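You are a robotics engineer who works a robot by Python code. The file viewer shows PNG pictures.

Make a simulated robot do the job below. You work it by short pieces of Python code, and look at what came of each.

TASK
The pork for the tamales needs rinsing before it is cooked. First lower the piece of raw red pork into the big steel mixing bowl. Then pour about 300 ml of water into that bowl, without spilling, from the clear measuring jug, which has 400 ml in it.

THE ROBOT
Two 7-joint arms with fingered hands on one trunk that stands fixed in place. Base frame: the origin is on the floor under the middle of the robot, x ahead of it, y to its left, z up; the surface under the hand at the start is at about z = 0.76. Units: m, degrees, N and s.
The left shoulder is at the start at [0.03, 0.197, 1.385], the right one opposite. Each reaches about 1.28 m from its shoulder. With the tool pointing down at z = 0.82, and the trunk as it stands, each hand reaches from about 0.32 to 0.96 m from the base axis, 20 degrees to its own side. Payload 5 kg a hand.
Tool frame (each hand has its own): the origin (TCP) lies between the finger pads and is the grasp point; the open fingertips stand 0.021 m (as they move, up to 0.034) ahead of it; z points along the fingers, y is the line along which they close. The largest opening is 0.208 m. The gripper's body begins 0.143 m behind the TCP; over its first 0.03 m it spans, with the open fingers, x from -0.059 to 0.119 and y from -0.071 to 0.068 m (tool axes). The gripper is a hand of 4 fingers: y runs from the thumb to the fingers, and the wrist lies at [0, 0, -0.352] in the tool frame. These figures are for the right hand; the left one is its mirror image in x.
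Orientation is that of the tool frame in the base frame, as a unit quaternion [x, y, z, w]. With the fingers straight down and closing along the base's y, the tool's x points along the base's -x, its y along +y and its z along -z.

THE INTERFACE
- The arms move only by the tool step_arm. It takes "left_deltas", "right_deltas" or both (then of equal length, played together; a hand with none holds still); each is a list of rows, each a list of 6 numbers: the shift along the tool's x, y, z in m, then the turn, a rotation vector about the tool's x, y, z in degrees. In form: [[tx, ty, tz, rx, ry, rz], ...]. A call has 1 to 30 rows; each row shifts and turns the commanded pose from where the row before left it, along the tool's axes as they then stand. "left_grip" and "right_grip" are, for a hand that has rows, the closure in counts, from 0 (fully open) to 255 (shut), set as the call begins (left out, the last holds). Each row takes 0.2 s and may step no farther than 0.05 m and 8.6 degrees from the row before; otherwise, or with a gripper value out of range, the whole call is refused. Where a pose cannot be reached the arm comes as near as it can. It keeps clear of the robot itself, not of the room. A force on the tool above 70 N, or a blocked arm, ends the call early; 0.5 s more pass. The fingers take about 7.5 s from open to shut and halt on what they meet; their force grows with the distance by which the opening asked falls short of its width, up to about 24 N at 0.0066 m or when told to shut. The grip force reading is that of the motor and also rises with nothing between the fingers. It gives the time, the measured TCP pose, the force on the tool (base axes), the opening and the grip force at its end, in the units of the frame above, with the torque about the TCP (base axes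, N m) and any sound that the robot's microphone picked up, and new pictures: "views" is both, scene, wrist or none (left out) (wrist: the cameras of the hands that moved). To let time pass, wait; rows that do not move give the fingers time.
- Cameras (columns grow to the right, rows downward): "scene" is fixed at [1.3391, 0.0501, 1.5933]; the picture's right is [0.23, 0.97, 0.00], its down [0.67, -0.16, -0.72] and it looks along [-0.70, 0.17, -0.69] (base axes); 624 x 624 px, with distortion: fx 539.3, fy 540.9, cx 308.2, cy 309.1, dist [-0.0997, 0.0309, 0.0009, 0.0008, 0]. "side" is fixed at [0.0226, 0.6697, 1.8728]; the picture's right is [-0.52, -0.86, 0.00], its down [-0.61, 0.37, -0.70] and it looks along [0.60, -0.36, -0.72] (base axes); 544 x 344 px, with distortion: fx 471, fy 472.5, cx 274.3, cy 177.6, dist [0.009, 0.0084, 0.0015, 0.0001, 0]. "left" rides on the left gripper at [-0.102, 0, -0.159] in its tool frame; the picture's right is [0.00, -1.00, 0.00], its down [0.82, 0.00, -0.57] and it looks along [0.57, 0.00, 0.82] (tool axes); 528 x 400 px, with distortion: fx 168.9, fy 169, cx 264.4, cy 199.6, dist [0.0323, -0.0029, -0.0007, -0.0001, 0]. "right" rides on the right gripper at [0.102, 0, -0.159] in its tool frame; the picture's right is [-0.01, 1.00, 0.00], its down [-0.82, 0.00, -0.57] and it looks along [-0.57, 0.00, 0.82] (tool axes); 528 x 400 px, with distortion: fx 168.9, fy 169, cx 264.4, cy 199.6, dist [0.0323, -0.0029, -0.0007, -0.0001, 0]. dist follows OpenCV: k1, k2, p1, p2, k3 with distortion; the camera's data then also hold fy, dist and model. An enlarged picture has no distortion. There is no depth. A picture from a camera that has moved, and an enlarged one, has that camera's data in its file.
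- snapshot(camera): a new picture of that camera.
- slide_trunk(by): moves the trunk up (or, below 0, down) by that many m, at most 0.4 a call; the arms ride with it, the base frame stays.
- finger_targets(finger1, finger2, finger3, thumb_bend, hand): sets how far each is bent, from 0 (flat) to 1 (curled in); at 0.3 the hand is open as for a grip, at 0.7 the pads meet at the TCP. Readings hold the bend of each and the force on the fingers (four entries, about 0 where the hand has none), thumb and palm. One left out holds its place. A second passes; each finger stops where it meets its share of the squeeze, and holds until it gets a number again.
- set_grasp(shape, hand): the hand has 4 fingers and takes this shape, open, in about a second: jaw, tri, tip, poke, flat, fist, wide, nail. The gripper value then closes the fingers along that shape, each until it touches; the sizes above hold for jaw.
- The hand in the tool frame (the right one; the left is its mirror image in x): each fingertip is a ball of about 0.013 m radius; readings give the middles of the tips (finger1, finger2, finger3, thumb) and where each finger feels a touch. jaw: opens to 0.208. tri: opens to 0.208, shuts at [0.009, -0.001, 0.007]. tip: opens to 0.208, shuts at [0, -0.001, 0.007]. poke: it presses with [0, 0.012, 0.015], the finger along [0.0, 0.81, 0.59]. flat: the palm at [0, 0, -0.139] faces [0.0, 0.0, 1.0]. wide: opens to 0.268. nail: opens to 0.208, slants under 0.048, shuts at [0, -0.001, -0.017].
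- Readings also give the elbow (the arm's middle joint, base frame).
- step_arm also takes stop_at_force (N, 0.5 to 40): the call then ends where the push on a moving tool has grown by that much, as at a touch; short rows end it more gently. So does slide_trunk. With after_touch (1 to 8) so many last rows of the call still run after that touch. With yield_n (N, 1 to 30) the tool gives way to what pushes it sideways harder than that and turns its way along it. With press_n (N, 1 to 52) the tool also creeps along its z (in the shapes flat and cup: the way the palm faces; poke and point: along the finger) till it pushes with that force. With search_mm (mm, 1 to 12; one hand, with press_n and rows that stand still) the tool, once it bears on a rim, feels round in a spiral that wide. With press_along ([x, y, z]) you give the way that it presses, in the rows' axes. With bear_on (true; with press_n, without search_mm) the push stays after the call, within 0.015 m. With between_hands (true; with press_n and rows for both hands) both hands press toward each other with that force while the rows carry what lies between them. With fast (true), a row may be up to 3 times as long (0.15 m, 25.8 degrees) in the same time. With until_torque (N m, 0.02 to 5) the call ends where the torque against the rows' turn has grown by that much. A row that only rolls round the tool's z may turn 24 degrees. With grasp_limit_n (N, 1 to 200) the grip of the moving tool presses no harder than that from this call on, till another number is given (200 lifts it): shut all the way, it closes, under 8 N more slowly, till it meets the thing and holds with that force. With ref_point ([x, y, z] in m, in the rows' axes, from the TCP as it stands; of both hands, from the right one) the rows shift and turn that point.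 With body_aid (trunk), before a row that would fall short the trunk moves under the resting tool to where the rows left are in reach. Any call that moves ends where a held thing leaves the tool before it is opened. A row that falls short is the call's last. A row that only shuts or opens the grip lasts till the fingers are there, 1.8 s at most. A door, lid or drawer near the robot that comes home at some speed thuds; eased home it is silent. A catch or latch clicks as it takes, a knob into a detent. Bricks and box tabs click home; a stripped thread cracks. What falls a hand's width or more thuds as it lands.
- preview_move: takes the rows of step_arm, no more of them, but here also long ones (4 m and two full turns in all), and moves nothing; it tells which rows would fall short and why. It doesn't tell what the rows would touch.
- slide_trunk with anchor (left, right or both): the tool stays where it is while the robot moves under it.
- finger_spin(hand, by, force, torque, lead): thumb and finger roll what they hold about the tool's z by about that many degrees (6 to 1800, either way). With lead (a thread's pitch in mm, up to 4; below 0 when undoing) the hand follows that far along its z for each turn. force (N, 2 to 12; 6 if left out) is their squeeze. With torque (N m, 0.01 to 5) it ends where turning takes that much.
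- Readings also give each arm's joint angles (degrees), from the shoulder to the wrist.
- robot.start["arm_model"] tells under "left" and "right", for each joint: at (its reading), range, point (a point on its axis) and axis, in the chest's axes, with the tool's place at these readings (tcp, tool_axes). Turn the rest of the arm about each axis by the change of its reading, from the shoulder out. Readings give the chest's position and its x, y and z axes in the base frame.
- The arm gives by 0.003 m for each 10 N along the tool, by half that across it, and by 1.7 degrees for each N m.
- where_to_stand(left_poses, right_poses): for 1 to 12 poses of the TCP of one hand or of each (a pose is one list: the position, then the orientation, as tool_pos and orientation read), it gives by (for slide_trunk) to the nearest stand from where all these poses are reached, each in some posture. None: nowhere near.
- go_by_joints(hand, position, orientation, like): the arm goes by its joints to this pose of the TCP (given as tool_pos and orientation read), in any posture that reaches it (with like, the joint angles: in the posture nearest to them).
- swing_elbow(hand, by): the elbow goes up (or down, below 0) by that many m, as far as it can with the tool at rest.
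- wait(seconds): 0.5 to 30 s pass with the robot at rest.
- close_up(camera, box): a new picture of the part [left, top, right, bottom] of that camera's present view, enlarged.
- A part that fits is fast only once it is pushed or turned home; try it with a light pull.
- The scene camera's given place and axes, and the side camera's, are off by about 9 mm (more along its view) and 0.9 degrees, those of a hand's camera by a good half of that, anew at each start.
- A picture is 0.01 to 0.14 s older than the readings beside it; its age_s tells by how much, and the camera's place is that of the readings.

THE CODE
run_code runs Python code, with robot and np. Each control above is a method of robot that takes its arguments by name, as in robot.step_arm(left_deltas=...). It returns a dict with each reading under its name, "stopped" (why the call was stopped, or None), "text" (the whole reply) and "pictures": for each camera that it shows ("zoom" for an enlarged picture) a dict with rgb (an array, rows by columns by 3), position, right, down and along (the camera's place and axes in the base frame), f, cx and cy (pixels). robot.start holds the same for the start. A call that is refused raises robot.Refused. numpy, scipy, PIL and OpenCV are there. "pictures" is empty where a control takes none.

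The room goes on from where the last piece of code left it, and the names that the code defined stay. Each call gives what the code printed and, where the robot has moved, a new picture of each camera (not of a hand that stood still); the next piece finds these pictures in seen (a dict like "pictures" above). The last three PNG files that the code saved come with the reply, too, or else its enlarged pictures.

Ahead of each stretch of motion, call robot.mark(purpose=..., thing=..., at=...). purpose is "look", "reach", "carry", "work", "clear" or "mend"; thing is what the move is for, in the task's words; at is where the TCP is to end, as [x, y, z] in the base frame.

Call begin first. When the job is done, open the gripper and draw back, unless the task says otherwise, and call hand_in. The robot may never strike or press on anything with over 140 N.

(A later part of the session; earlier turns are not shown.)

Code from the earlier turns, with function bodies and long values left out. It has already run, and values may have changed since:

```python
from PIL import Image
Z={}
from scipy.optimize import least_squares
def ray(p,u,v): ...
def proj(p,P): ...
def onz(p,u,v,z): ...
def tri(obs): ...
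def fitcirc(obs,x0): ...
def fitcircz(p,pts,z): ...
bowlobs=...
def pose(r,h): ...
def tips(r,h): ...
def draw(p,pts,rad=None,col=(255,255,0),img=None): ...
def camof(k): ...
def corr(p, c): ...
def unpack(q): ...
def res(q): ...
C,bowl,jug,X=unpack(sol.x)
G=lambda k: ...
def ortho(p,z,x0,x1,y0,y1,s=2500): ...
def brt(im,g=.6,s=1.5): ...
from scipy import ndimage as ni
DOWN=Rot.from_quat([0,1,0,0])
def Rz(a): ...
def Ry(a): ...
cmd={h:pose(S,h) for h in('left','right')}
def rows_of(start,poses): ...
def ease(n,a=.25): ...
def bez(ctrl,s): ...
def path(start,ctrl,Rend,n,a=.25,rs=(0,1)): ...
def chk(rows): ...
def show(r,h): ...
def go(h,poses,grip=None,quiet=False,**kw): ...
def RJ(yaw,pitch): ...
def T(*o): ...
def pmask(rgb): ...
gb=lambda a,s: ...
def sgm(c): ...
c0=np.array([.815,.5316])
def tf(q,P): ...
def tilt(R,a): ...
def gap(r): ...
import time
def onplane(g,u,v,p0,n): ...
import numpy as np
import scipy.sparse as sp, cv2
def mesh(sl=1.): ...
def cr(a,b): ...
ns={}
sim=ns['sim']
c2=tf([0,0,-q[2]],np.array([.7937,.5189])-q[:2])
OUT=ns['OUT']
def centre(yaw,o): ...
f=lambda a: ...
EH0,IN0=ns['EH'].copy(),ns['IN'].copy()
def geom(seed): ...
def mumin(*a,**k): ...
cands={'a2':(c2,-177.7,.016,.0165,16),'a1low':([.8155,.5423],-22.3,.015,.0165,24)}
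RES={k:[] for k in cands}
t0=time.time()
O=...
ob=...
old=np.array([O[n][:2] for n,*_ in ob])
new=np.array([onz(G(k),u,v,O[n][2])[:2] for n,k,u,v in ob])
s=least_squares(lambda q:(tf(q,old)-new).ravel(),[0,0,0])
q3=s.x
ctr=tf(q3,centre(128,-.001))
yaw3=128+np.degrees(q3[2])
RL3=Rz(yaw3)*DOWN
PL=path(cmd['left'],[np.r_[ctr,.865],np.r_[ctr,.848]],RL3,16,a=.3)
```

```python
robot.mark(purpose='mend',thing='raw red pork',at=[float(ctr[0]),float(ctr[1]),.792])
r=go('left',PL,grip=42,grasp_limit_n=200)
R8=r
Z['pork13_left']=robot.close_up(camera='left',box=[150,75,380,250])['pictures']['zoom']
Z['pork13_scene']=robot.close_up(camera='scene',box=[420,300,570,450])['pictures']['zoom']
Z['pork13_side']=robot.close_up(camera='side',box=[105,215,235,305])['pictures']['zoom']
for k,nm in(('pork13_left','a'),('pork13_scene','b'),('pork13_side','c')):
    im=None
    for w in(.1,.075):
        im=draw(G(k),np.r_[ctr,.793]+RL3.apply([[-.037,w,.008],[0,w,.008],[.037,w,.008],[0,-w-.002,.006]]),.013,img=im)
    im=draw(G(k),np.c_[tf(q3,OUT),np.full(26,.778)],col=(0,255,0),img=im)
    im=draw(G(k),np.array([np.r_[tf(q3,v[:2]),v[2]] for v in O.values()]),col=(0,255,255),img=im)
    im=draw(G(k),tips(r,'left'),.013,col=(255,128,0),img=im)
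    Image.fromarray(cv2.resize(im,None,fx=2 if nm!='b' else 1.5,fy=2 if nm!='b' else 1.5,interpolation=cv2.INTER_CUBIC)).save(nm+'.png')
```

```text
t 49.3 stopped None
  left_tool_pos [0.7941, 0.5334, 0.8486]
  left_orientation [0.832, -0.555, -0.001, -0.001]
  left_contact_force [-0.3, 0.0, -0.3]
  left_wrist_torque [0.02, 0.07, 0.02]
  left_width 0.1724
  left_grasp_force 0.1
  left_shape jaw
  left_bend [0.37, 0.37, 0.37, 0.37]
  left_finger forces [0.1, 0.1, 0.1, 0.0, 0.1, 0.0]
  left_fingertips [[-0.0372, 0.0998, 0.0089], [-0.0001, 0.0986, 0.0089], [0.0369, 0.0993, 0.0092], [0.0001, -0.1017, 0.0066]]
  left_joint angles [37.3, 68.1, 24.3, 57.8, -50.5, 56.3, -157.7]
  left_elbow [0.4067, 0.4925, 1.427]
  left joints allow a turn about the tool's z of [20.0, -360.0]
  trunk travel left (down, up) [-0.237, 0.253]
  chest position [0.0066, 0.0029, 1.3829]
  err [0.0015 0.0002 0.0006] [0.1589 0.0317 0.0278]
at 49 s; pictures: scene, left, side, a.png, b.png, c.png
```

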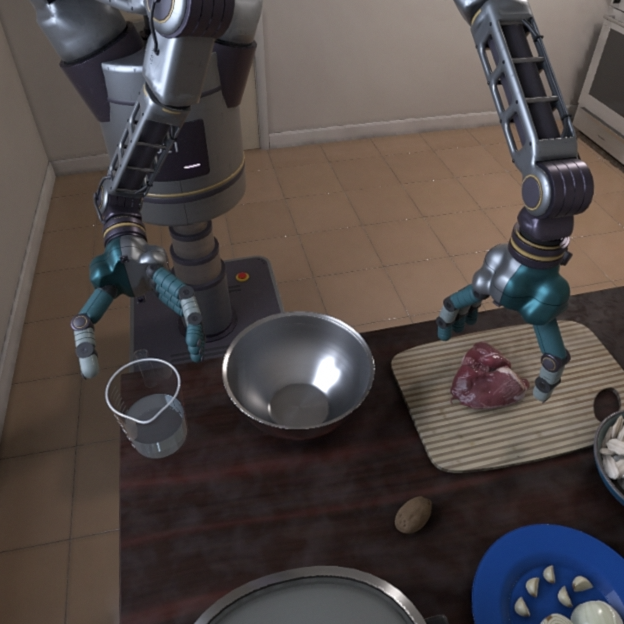

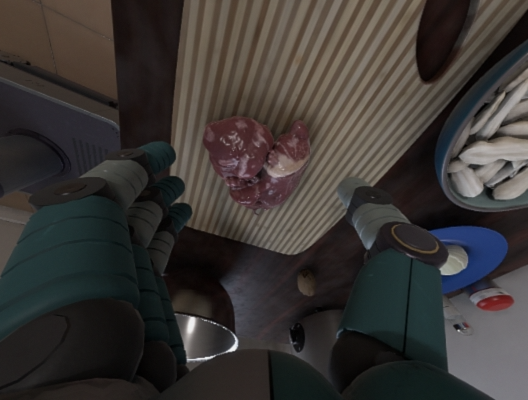

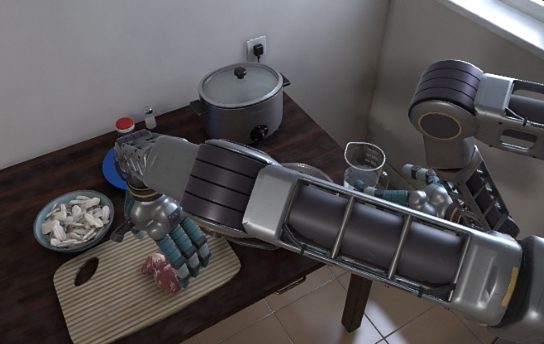

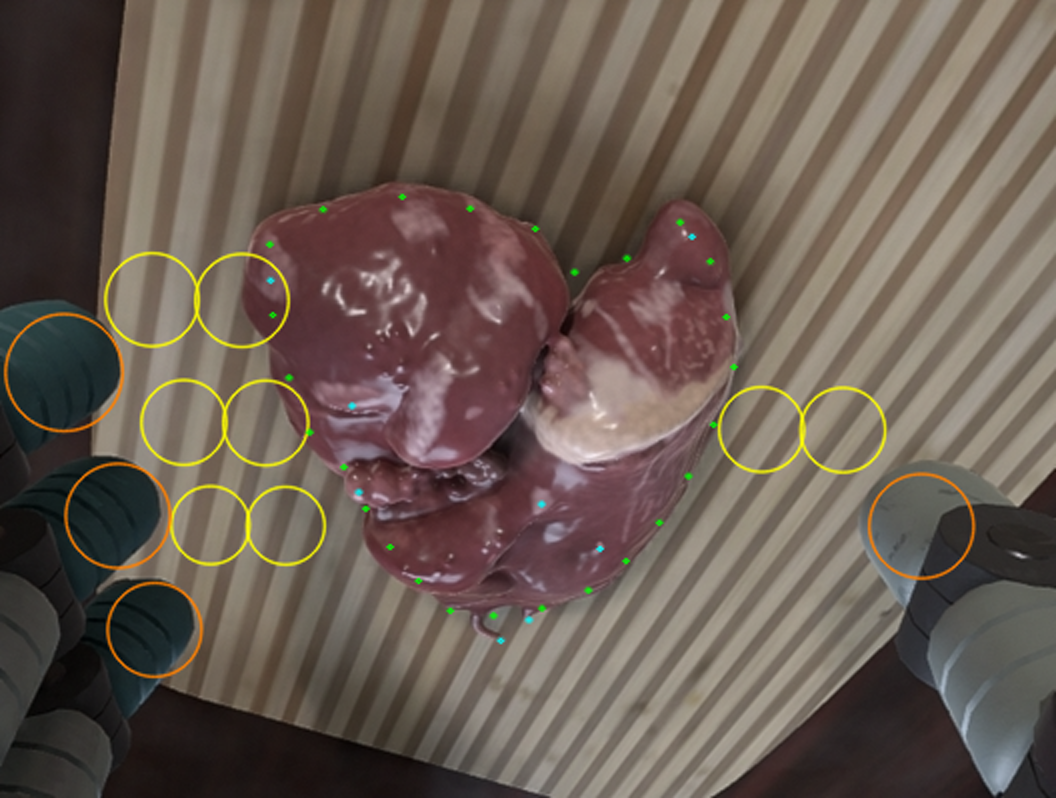

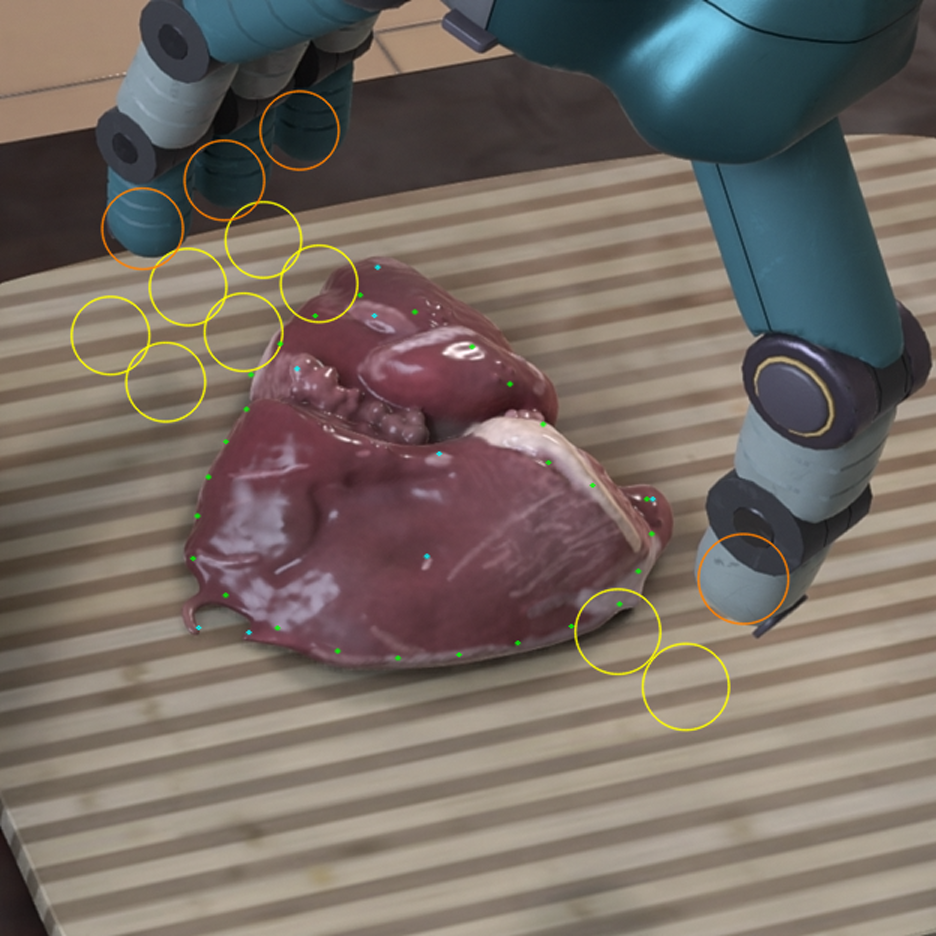

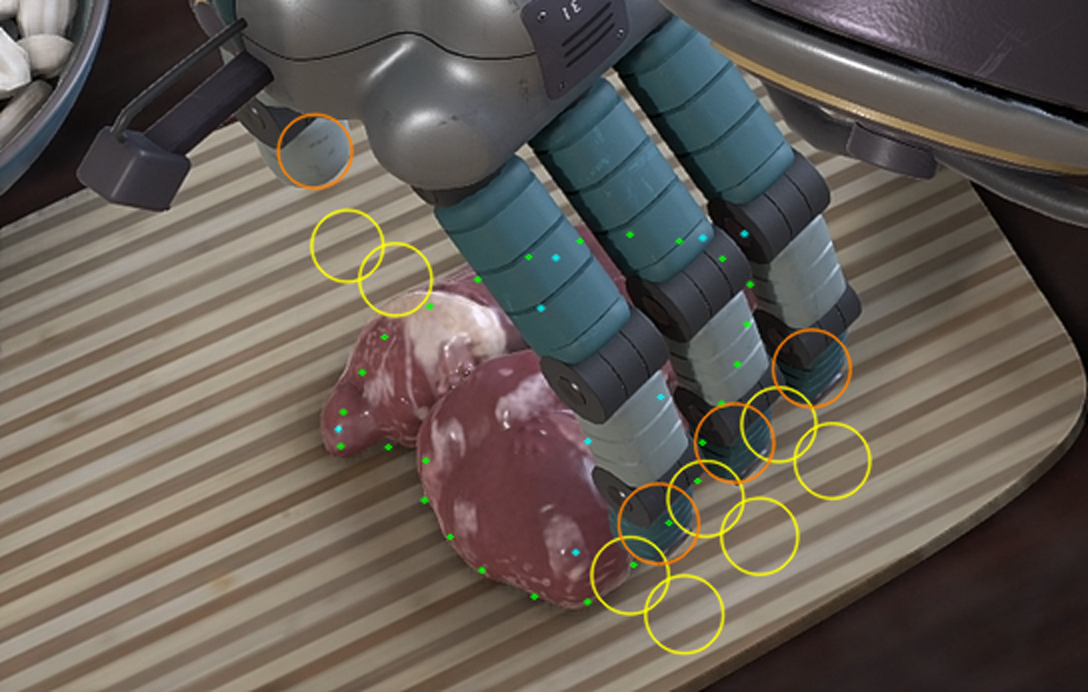

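```python
ctr2=ctr+RL3.apply([0,.002,0])[:2]
r=go('left',path(cmd['left'],[np.r_[ctr2,.7945]],RL3,6,a=.4),quiet=True)
print(r['left_tool_pos'],r['left_contact_force'],r['stopped'],r.get('left_touch'))
r=go('left',[cmd['left']]*3,press_n=4)
cmd['left']=pose(r,'left')
```

```text
[0.7906, 0.5328, 0.7955] [0.8, 0.1, 0.0] None None
t 52.0 stopped None
  left_tool_pos [0.7906, 0.5334, 0.7929]
  left_orientation [0.832, -0.554, -0.003, 0.001]
  left_contact_force [0.4, 0.1, 2.6]
  left_mean force [0.37, 0.14, 1.25]
  left_wrist_torque [-0.05, 0.14, 0.0]
  left_width 0.174
  left_grasp_force 0.0
  left_shape jaw
  left_bend [0.37, 0.37, 0.37, 0.37]
  left_finger forces [0.8, 0.2, 0.9, 0.0, 0.7, 0.0]
  left_fingertips [[-0.0372, 0.0998, 0.0089], [-0.0001, 0.0986, 0.0089], [0.0369, 0.0993, 0.0092], [0.0001, -0.1017, 0.0066]]
  left_touch [[-0.0331, 0.1053, 0.022], None, [0.0411, 0.1076, 0.0226], [0.0061, -0.11, 0.0202]]
  left_joint angles [37.3, 73.4, 23.2, 53.5, -50.8, 54.5, -158.8]
  left_elbow [0.4156, 0.4876, 1.3844]
  left joints allow a turn about the tool's z of [10.0, -360.0]
  trunk travel left (down, up) [-0.237, 0.253]
  chest position [0.0065, 0.0027, 1.3829]
  err [-0.0002  0.0009 -0.0016] [0.0956 0.3497 0.1232]
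at 52 s; pictures: scene, left, side
```

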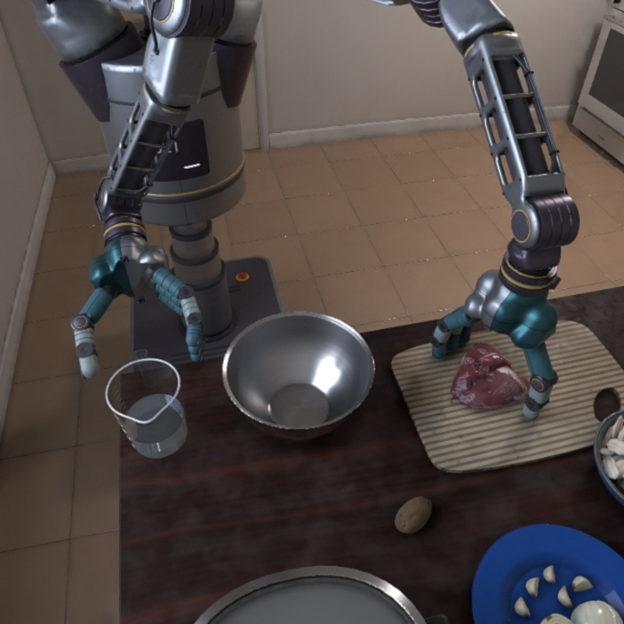

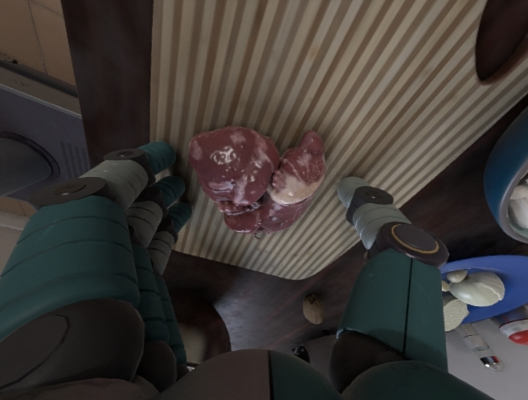

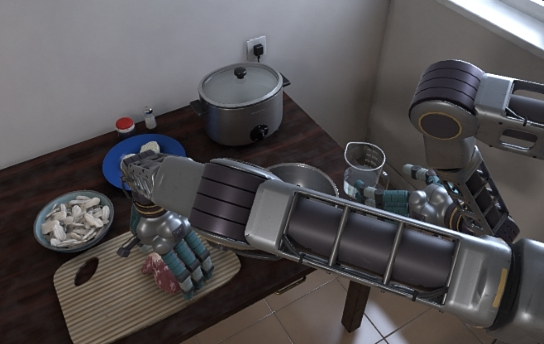

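```python
p,R=cmd['left']
r=go('left',path(cmd['left'],[p+[0,0,-.0005]],R,12),grip=255)
R9=r
Z['pork14_left']=robot.close_up(camera='left',box=[160,95,380,265])['pictures']['zoom']
Z['pork14_scene']=robot.close_up(camera='scene',box=[420,300,570,450])['pictures']['zoom']
Z['pork14_side']=robot.close_up(camera='side',box=[115,230,225,310])['pictures']['zoom']
```

```text
t 59.7 stopped None
  left_tool_pos [0.7888, 0.532, 0.7919]
  left_orientation [0.833, -0.554, -0.003, 0.004]
  left_contact_force [-1.3, -1.0, 5.9]
  left_mean force [-1.12, -0.84, 7.33]
  left_wrist_torque [-0.08, 0.26, -0.02]
  left_width 0.0724
  left_grasp_force 24.5
  left_shape jaw
  left_bend [0.55, 0.56, 0.62, 0.55]
  left_finger forces [0.0, 7.9, 0.0, 0.0, 3.1, 0.0]
  left_fingertips [[-0.0369, 0.0505, 0.0083], [-0.0001, 0.0515, 0.0076], [0.0366, 0.0334, 0.0079], [0.0007, -0.0516, 0.0053]]
  left_touch [None, [0.0022, 0.0505, 0.0228], None, [0.0032, -0.0583, 0.0221]]
  left_joint angles [37.3, 73.5, 23.3, 53.3, -50.7, 54.8, -159.0]
  left_elbow [0.4124, 0.4879, 1.3818]
  left joints allow a turn about the tool's z of [10.0, -360.0]
  trunk travel left (down, up) [-0.237, 0.253]
  chest position [0.0056, 0.0024, 1.384]
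  err [-0.0018 -0.0014 -0.0005] [-0.2859  0.1901  0.0645]
at 60 s; pictures: scene, left, side, 085_zoom.png, 086_zoom.png, 087_zoom.png
```

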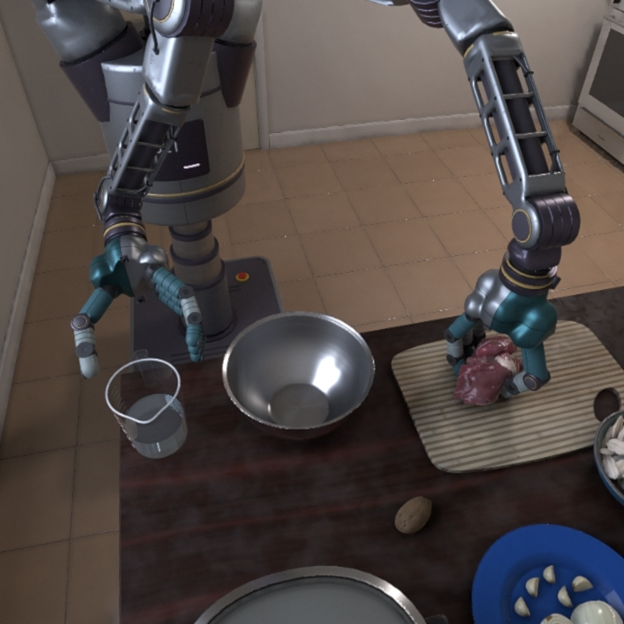

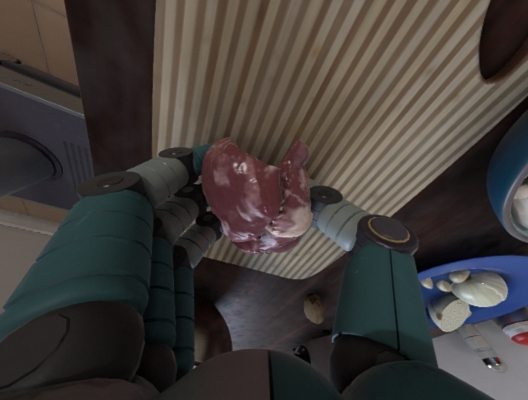

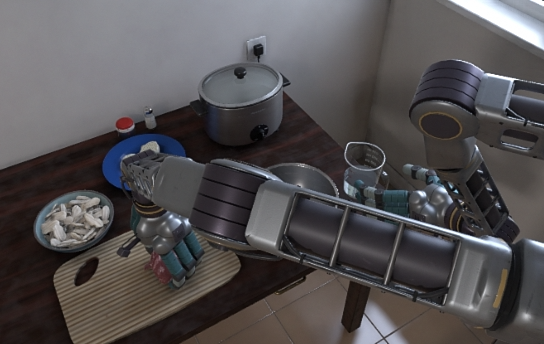

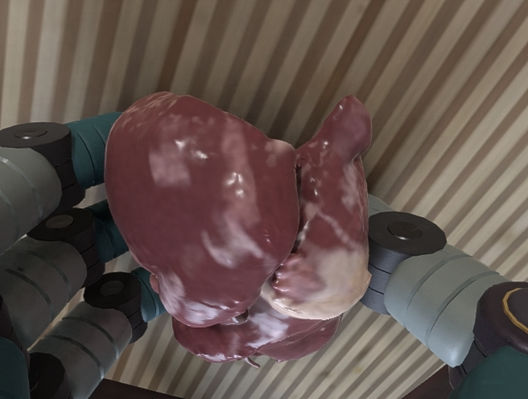

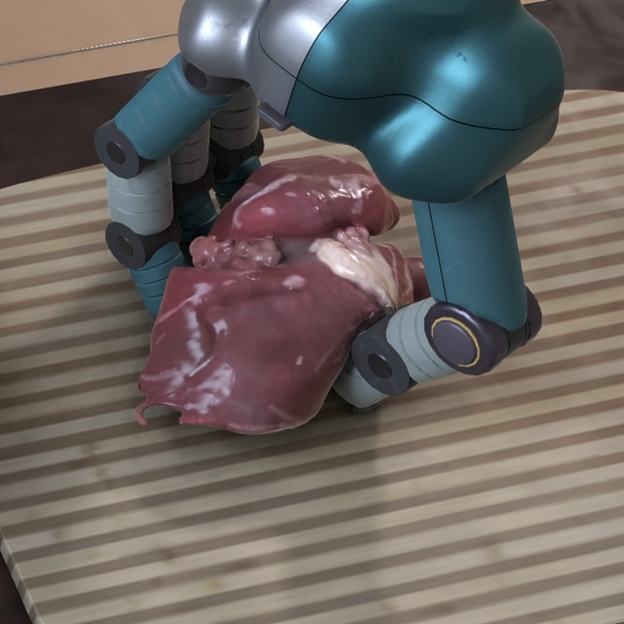

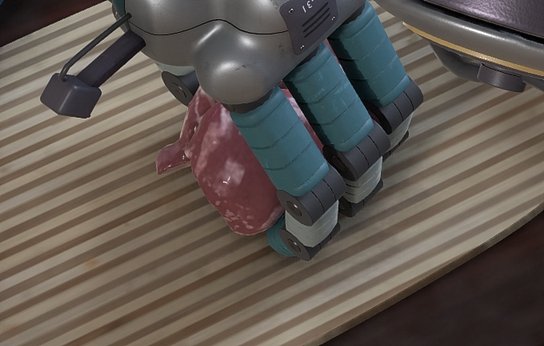

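```python
robot.mark(purpose='carry',thing='raw red pork',at=[.76,.165,.82])
p,R=cmd['left']
PP=path(cmd['left'],[p+[0,0,.04]],R,8,a=.45)
r=go('left',PP+[PP[-1]]*4)
R10=r
Z['pork15_left']=robot.close_up(camera='left',box=[160,95,380,265])['pictures']['zoom']
Z['pork15_scene']=robot.close_up(camera='scene',box=[420,300,570,450])['pictures']['zoom']
Z['pork15_side']=robot.close_up(camera='side',box=[115,220,225,300])['pictures']['zoom']
```

```text
t 63.5 stopped None
  left_tool_pos [0.7893, 0.5318, 0.8283]
  left_orientation [0.832, -0.555, -0.001, 0.002]
  left_contact_force [0.5, -0.5, -5.7]
  left_mean force [0.32, -0.05, -4.44]
  left_wrist_torque [0.06, 0.01, -0.04]
  left_width 0.0247
  left_grasp_force 23.4
  left_shape jaw
  left_bend [0.66, 0.66, 0.7, 0.64]
  left_finger forces [0.0, 0.0, 0.0, 0.1, 0.0, 0.0]
  left_fingertips [[-0.0364, 0.0239, 0.0064], [0.0005, 0.0233, 0.0075], [0.0369, 0.0107, 0.0091], [-0.0009, -0.0239, 0.0017]]
  left_joint angles [37.3, 69.5, 23.5, 57.2, -50.1, 55.2, -158.0]
  left_elbow [0.4072, 0.4885, 1.4181]
  left joints allow a turn about the tool's z of [20.0, -360.0]
  trunk travel left (down, up) [-0.237, 0.253]
  chest position [0.0059, 0.0037, 1.383]
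  err [-0.0013 -0.0016 -0.0041] [-0.2227 -0.1273 -0.0948]
at 64 s; pictures: scene, left, side, 090_zoom.png, 091_zoom.png, 092_zoom.png
```

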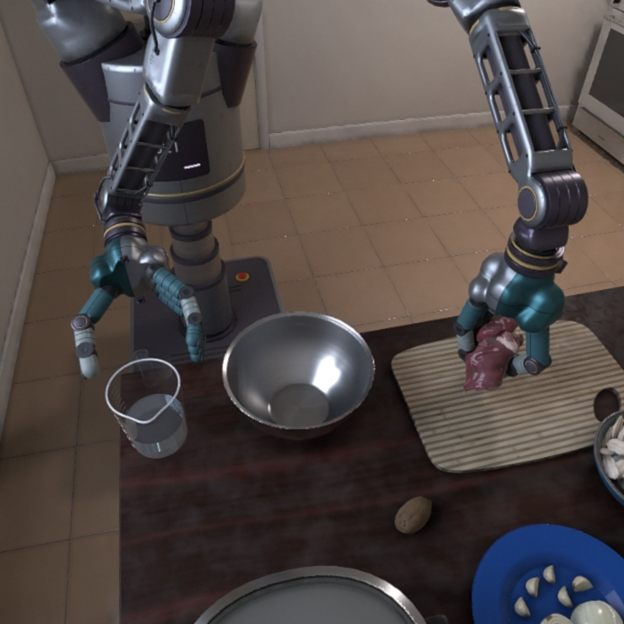

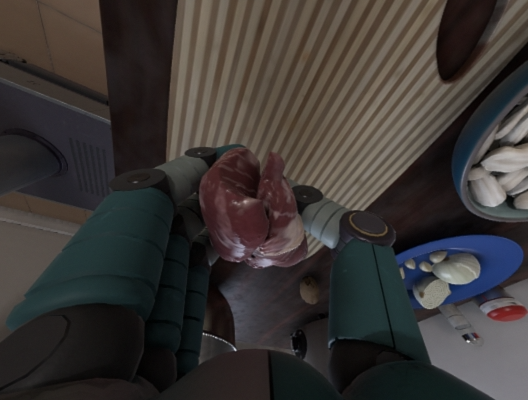

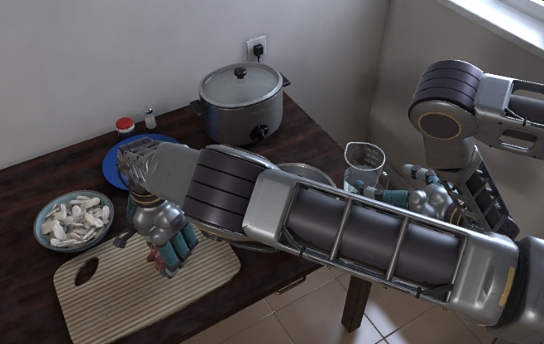

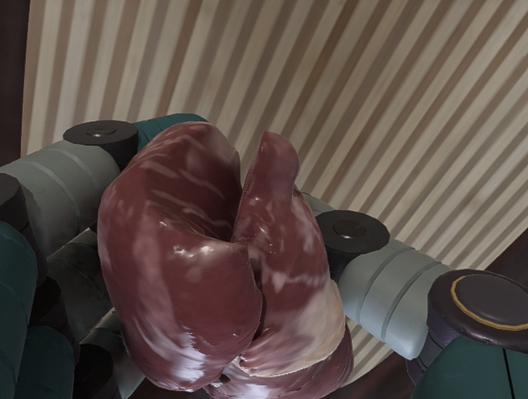

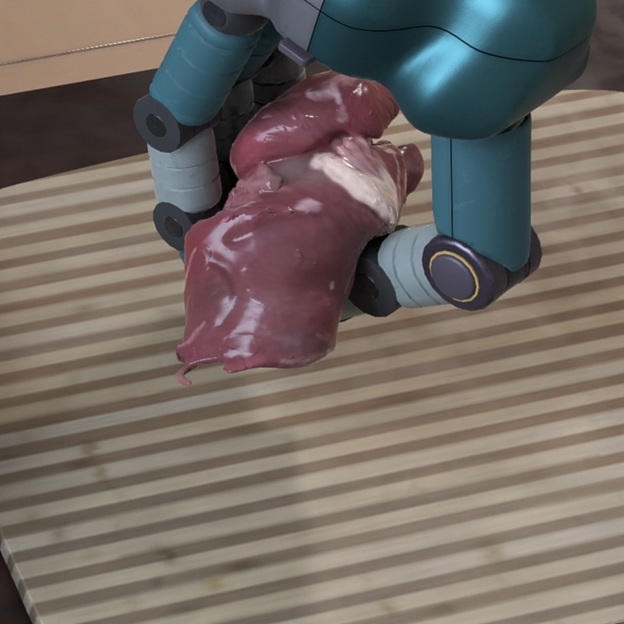

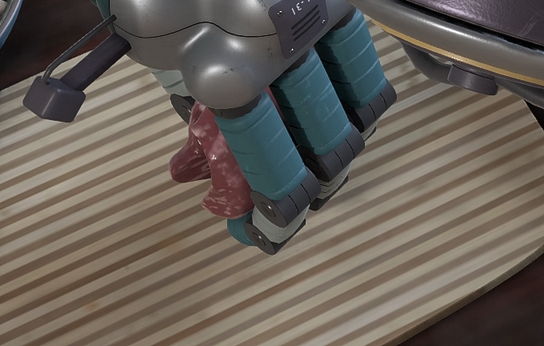

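```python
p,R=pose(R10,'left')
print('tail',R.inv().apply(onplane(G('pork15_scene'),181,378,p,R.apply([0,1,0]))-p))
print('knob',R.inv().apply(T(('pork15_left',275,145),('pork15_side',179,168),('pork15_scene',413,160))[0]-p))
p8,R8_=pose(R8,'left');ex=R8_.apply([1,0,0])
for nm,u,v,x in(('f dist',123,145,.053),('f mid',172,40,.053),('t dist',752,522,.018),('t mid',796,394,.018)):
    print(nm,R8_.inv().apply(onplane(G('pork13_scene'),u/1.5,v/1.5,p8+ex*x,ex)-p8))
BC=np.array([.7604,.1652])
tgt=BC+RL3.apply([-.011,0,0])[:2];print(tgt)
cmd['left']=pose(R10,'left');p0=cmd['left'][0]
PL=path(cmd['left'],[p0+[0,-.005,.13],np.r_[.775,.38,.985],np.r_[tgt,1.0],np.r_[tgt,.90]],RL3,24,a=.3)
for P,_ in PL: print(P,np.hypot(*(P[:2]-BC)).round(3))
print(chk(rows_of(cmd['left'],PL)),robot.preview_move(left_deltas=rows_of(cmd['left'],PL))['text'])
```

```text
tail [0.0633 0.     0.0465]
knob [-0.0534 -0.0123 -0.0406]
f dist [ 0.053   0.1024 -0.0361]
f mid [ 0.053   0.0941 -0.0875]
t dist [ 0.018  -0.1032 -0.035 ]
t mid [ 0.018  -0.099  -0.0858]
[0.7562 0.1754]
[0.7893 0.5317 0.831 ] 0.368
[0.7893 0.531  0.8389] 0.367
[0.7891 0.529  0.8515] 0.365
[0.7887 0.5243 0.8678] 0.36
[0.7879 0.5156 0.8863] 0.351
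[0.7867 0.502  0.9047] 0.338
[0.785  0.4842 0.9211] 0.32
[0.7831 0.4637 0.9346] 0.299
[0.7811 0.4417 0.9455] 0.277
[0.7789 0.4188 0.954 ] 0.254
[0.7767 0.3952 0.9606] 0.231
[0.7744 0.3711 0.9656] 0.206
[0.7721 0.3469 0.9689] 0.182
[0.7699 0.3224 0.9707] 0.158
[0.7676 0.2979 0.971 ] 0.133
[0.7653 0.2735 0.9694] 0.108
[0.763  0.2493 0.9657] 0.084
[0.7609 0.2259 0.9592] 0.061
[0.7589 0.2052 0.9496] 0.04
[0.7575 0.1894 0.9368] 0.024
[0.7566 0.18   0.9227] 0.015
[0.7563 0.1763 0.9105] 0.012
[0.7562 0.1754 0.9027] 0.011
[0.7562 0.1754 0.9   ] 0.011
(24, np.float64(0.024611605714753966), np.float64(0.013718987219326795)) every row is in reach
left fingertips at the last pose, as now bent (base frame): [[0.722, 0.201, 0.893], [0.737, 0.167, 0.892], [0.762, 0.138, 0.891], [0.78, 0.185, 0.898]]
at 64 s; pictures: scene, side
```

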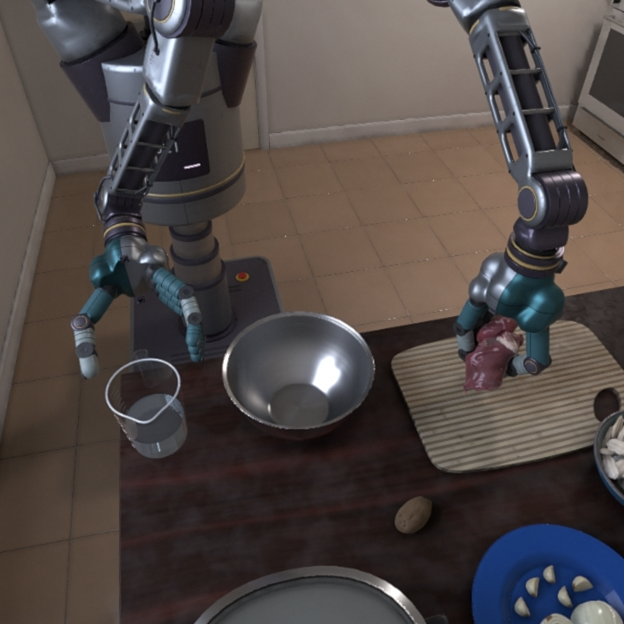

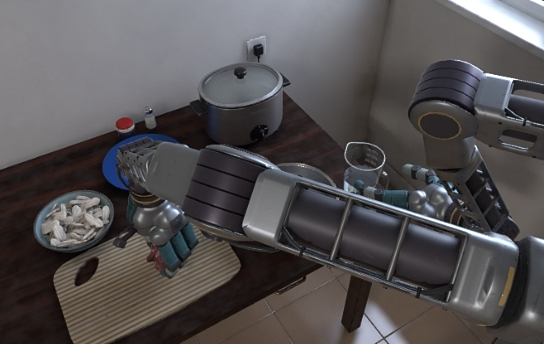

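```python
robot.mark(purpose='carry',thing='raw red pork',at=[float(tgt[0]),float(tgt[1]),.81])
r=go('left',PL)
R11=r
Z['b1_left']=robot.close_up(camera='left',box=[100,50,430,300])['pictures']['zoom']
Z['b1_scene']=robot.close_up(camera='scene',box=[200,250,400,450])['pictures']['zoom']
Z['b1_right']=robot.close_up(camera='right',box=[328,130,528,300])['pictures']['zoom']
th=np.linspace(0,2*np.pi,60)
rim=np.c_[BC[0]+.13*np.cos(th),BC[1]+.13*np.sin(th),np.full(60,.8878)];bot=np.c_[BC[0]+.055*np.cos(th),BC[1]+.055*np.sin(th),np.full(60,.764)]
for k,nm in(('b1_left','a'),('b1_scene','b'),('b1_right','c')):
    im=draw(G(k),np.vstack([rim,bot]),col=(0,255,0));im=draw(G(k),tips(r,'left'),.013,col=(255,128,0),img=im)
    Image.fromarray(cv2.resize(im,None,fx=1.6,fy=1.6,interpolation=cv2.INTER_CUBIC)).save(nm+'.png')
```

```text
t 68.8 stopped None
  left_tool_pos [0.7577, 0.1756, 0.9007]
  left_orientation [0.832, -0.555, 0.001, 0.002]
  left_contact_force [0.1, -0.5, -3.6]
  left_wrist_torque [0.1, -0.03, -0.03]
  left_width 0.0199
  left_grasp_force 23.3
  left_shape jaw
  left_bend [0.68, 0.67, 0.71, 0.65]
  left_finger forces [0.0, 0.0, 0.0, 0.0, 0.1, 0.0]
  left_fingertips [[-0.0371, 0.021, 0.0057], [0.0002, 0.0214, 0.0083], [0.0369, 0.0089, 0.0086], [0.0, -0.0222, 0.0017]]
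  left_joint angles [14.9, 61.1, 20.0, 85.6, -54.9, 47.8, -119.7]
  left_elbow [0.456, 0.3566, 1.5364]
  left joints allow a turn about the tool's z of [60.0, -360.0]
  trunk travel left (down, up) [-0.237, 0.253]
  chest position [0.0067, 0.0021, 1.3834]
  err [0.0015 0.0002 0.0007] [-0.2542  0.0319  0.0278]
at 69 s; pictures: scene, left, side, a.png, b.png, c.png
```

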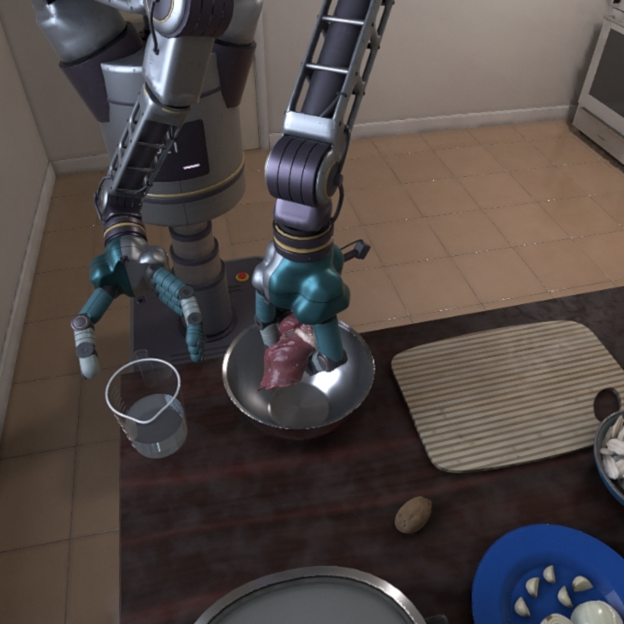

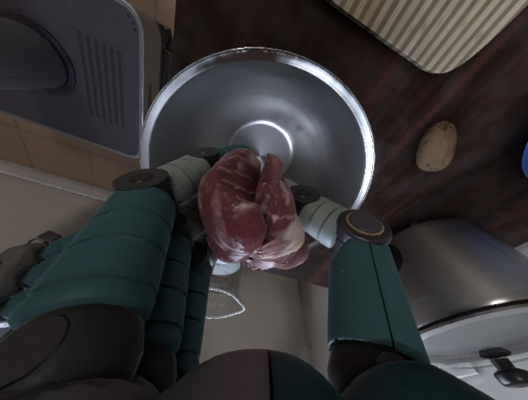

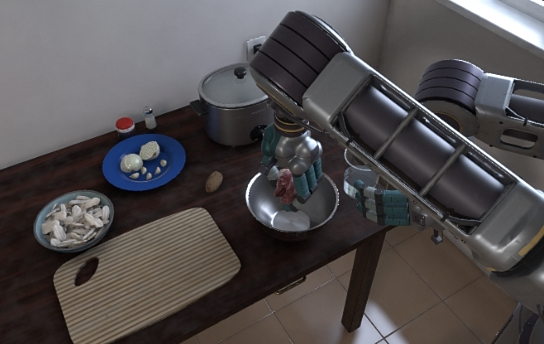

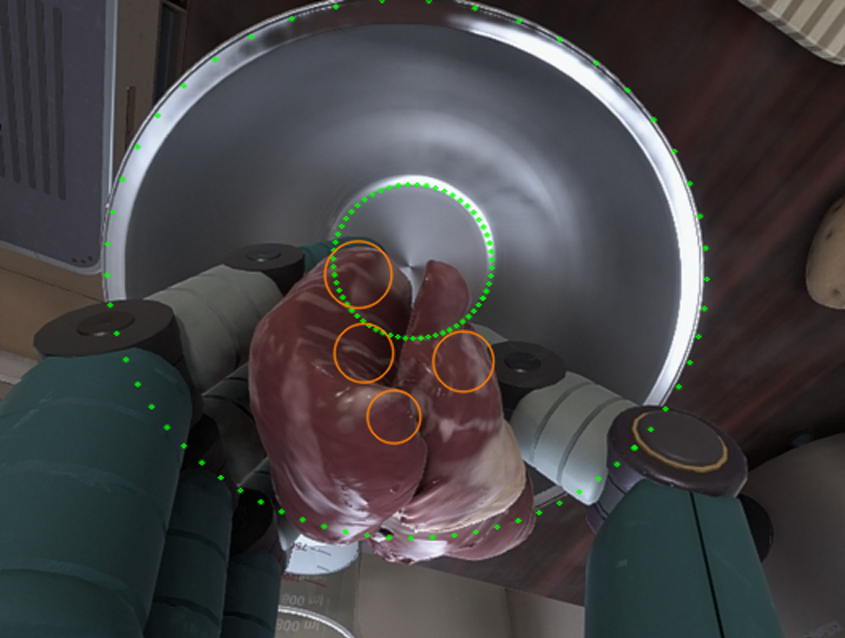

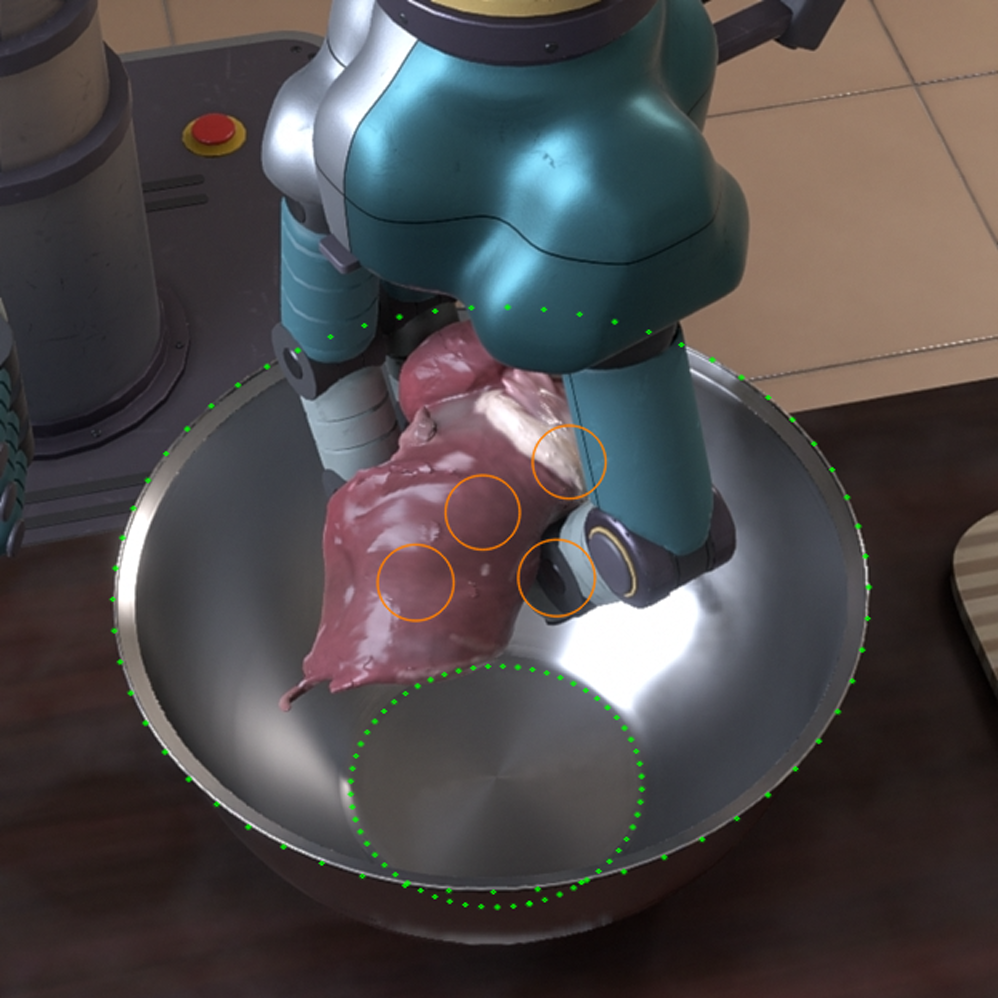

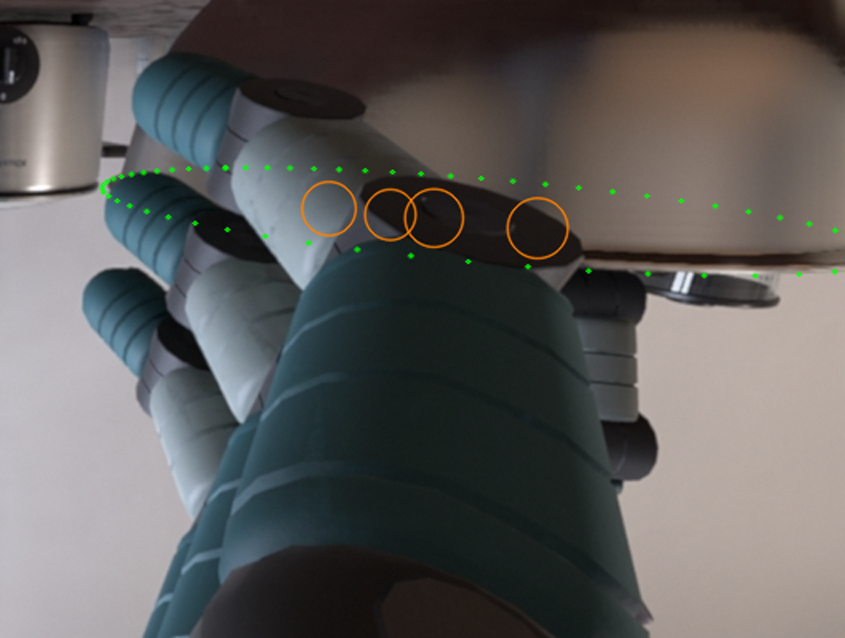

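```python
P1_=np.r_[BC+RL3.apply([-.010,-.005,0])[:2],.806]
PP=path(cmd['left'],[P1_],RL3,10,a=.45)
r=go('left',PP+[PP[-1]]*2)
ok=not r['stopped'] and max(r['left_finger forces'])<1
if ok:
    robot.mark(purpose='clear',thing='raw red pork',at=[.75,.45,1.05])
    P2_=np.r_[BC+RL3.apply([-.004,-.007,0])[:2],.827]
    PP=[(P1_+(P2_-P1_)*s**2,RL3) for s in np.arange(1,20)/19]
    r=go('left',PP,grip=112)
Z['b2_left']=robot.close_up(camera='left',box=[100,50,430,300])['pictures']['zoom']
Z['b2_scene']=robot.close_up(camera='scene',box=[200,270,400,470])['pictures']['zoom']
```

```text
t 71.6 stopped None
  left_tool_pos [0.763, 0.1761, 0.8054]
  left_orientation [0.832, -0.554, 0.001, -0.003]
  left_contact_force [-0.3, -0.4, -5.1]
  left_mean force [-0.01, 0.05, -4.65]
  left_wrist_torque [0.07, 0.01, 0.01]
  left_width 0.0151
  left_grasp_force 23.3
  left_shape jaw
  left_bend [0.68, 0.68, 0.71, 0.66]
  left_finger forces [0.1, 0.0, 0.0, 0.0, 0.0, 0.1]
  left_fingertips [[-0.0372, 0.0183, 0.0062], [0.0001, 0.0198, 0.0083], [0.037, 0.0058, 0.0077], [-0.0001, -0.0202, 0.0022]]
  left_joint angles [14.8, 69.7, 16.5, 80.1, -57.7, 43.3, -119.1]
  left_elbow [0.4818, 0.3405, 1.4691]
  left joints allow a turn about the tool's z of [60.0, -280.0]
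  trunk travel left (down, up) [-0.237, 0.253]
  chest position [0.0068, 0.002, 1.3833]
  err [ 0.0018 -0.0003 -0.0006] [ 0.2224 -0.2863  0.1232]
t 77.0 stopped None
  left_tool_pos [0.7673, 0.1724, 0.8269]
  left_orientation [0.833, -0.554, 0.002, -0.001]
  left_contact_force [-0.1, 0.7, -3.1]
  left_wrist_torque [-0.01, -0.04, -0.02]
  left_width 0.1011
  left_grasp_force 0.9
  left_shape jaw
  left_bend [0.52, 0.52, 0.52, 0.49]
  left_finger forces [0.0, 0.1, 0.1, 0.0, 0.0, 0.0]
  left_fingertips [[-0.0369, 0.0607, 0.0091], [0.0005, 0.06, 0.0086], [0.0371, 0.0581, 0.0089], [0.0003, -0.0703, 0.0062]]
  left_joint angles [14.5, 68.2, 17.3, 80.4, -56.7, 44.6, -119.7]
  left_elbow [0.4783, 0.341, 1.4802]
  left joints allow a turn about the tool's z of [60.0, -290.0]
  trunk travel left (down, up) [-0.237, 0.253]
  chest position [0.0067, 0.002, 1.3834]
  err [ 0.002   0.0008 -0.0001] [-0.0319 -0.2541  0.1867]
at 77 s; pictures: scene, left, side, 103_zoom.png, 104_zoom.png
```

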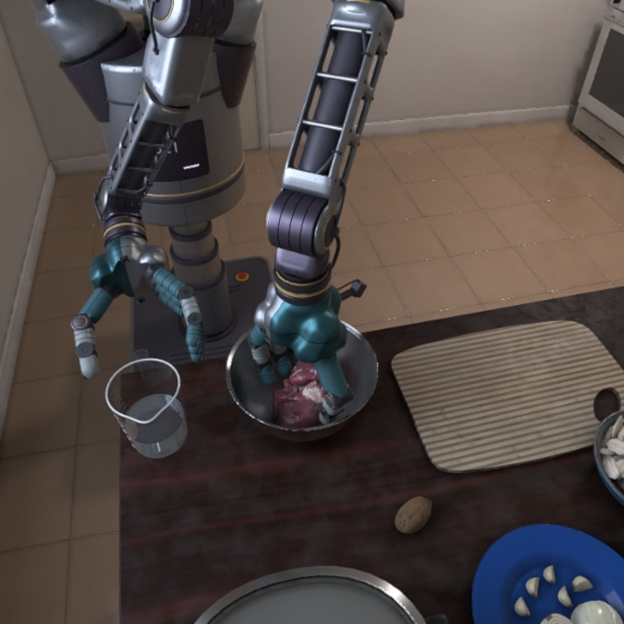

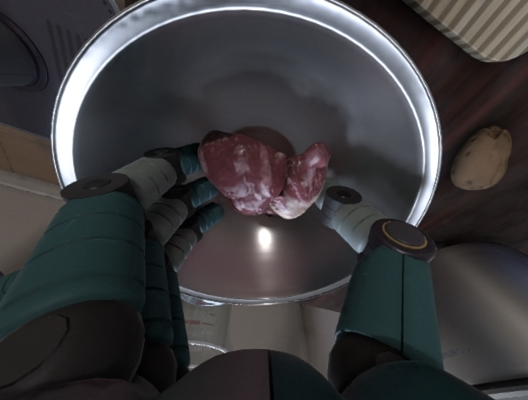

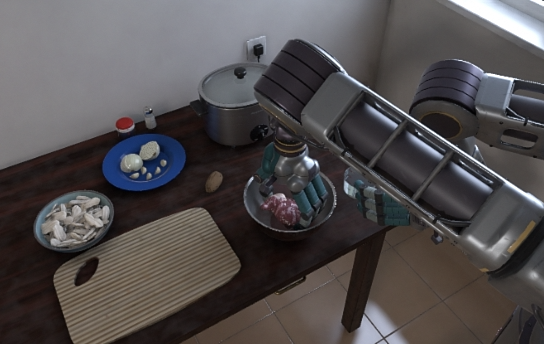

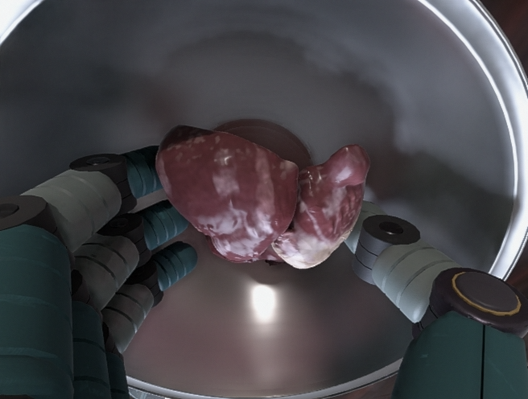

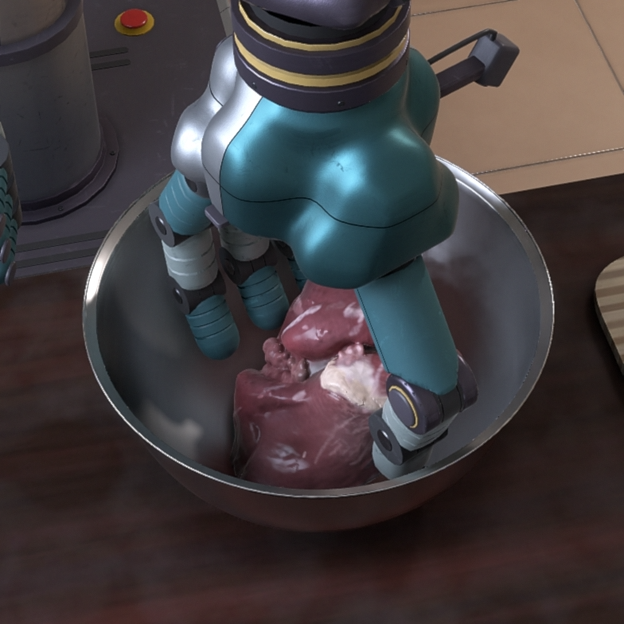

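```python
R12=r
b1=fitcircz(G('b2_scene'),[(83,310),(554,310),(310,496),(150,440),(485,440),(130,210),(500,195)],.8878);print(b1)
gl=corr(seen['left'],C['left'])
b2=fitcircz(gl,[(51,135),(441,150),(255,306),(100,28),(400,45),(420,222),(190,296)],.8878);print(b2)
print(fitcircz(G('bowl_scene'),bowlobs[0][1],.8878))
p,R=pose(R12,'left')
for b in(b1,b2): print('bowl in tool',R.inv().apply(np.r_[b[0][:2],p[2]]-p),'tip radii',np.hypot(*(tips(R12,'left')[:,:2]-b[0][:2]).T))
Z['b3_left']=robot.close_up(camera='left',box=[160,100,370,250])['pictures']['zoom']
Z['b3_side']=robot.close_up(camera='side',box=[235,160,345,245])['pictures']['zoom']
Image.fromarray(brt(draw(G('b3_left'),tips(R12,'left'),.013),.7,2)).save('a.png')
Image.fromarray(brt(draw(G('b3_side'),tips(R12,'left'),.013),.7,2)).save('b.png')
```

```text
(array([0.7635, 0.1718, 0.1292]), np.float64(0.0006427795790039144))
(array([0.7635, 0.1721, 0.1295]), np.float64(0.0005601255476839686))
(array([0.7604, 0.1658, 0.1297]), np.float64(0.000340385649202842))
bowl in tool [-0.0009  0.0037 -0.    ] tip radii [0.0674 0.0563 0.0664 0.074 ]
bowl in tool [-0.0012  0.0036 -0.    ] tip radii [0.0673 0.0564 0.0666 0.074 ]
at 77 s; pictures: a.png, b.png
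```

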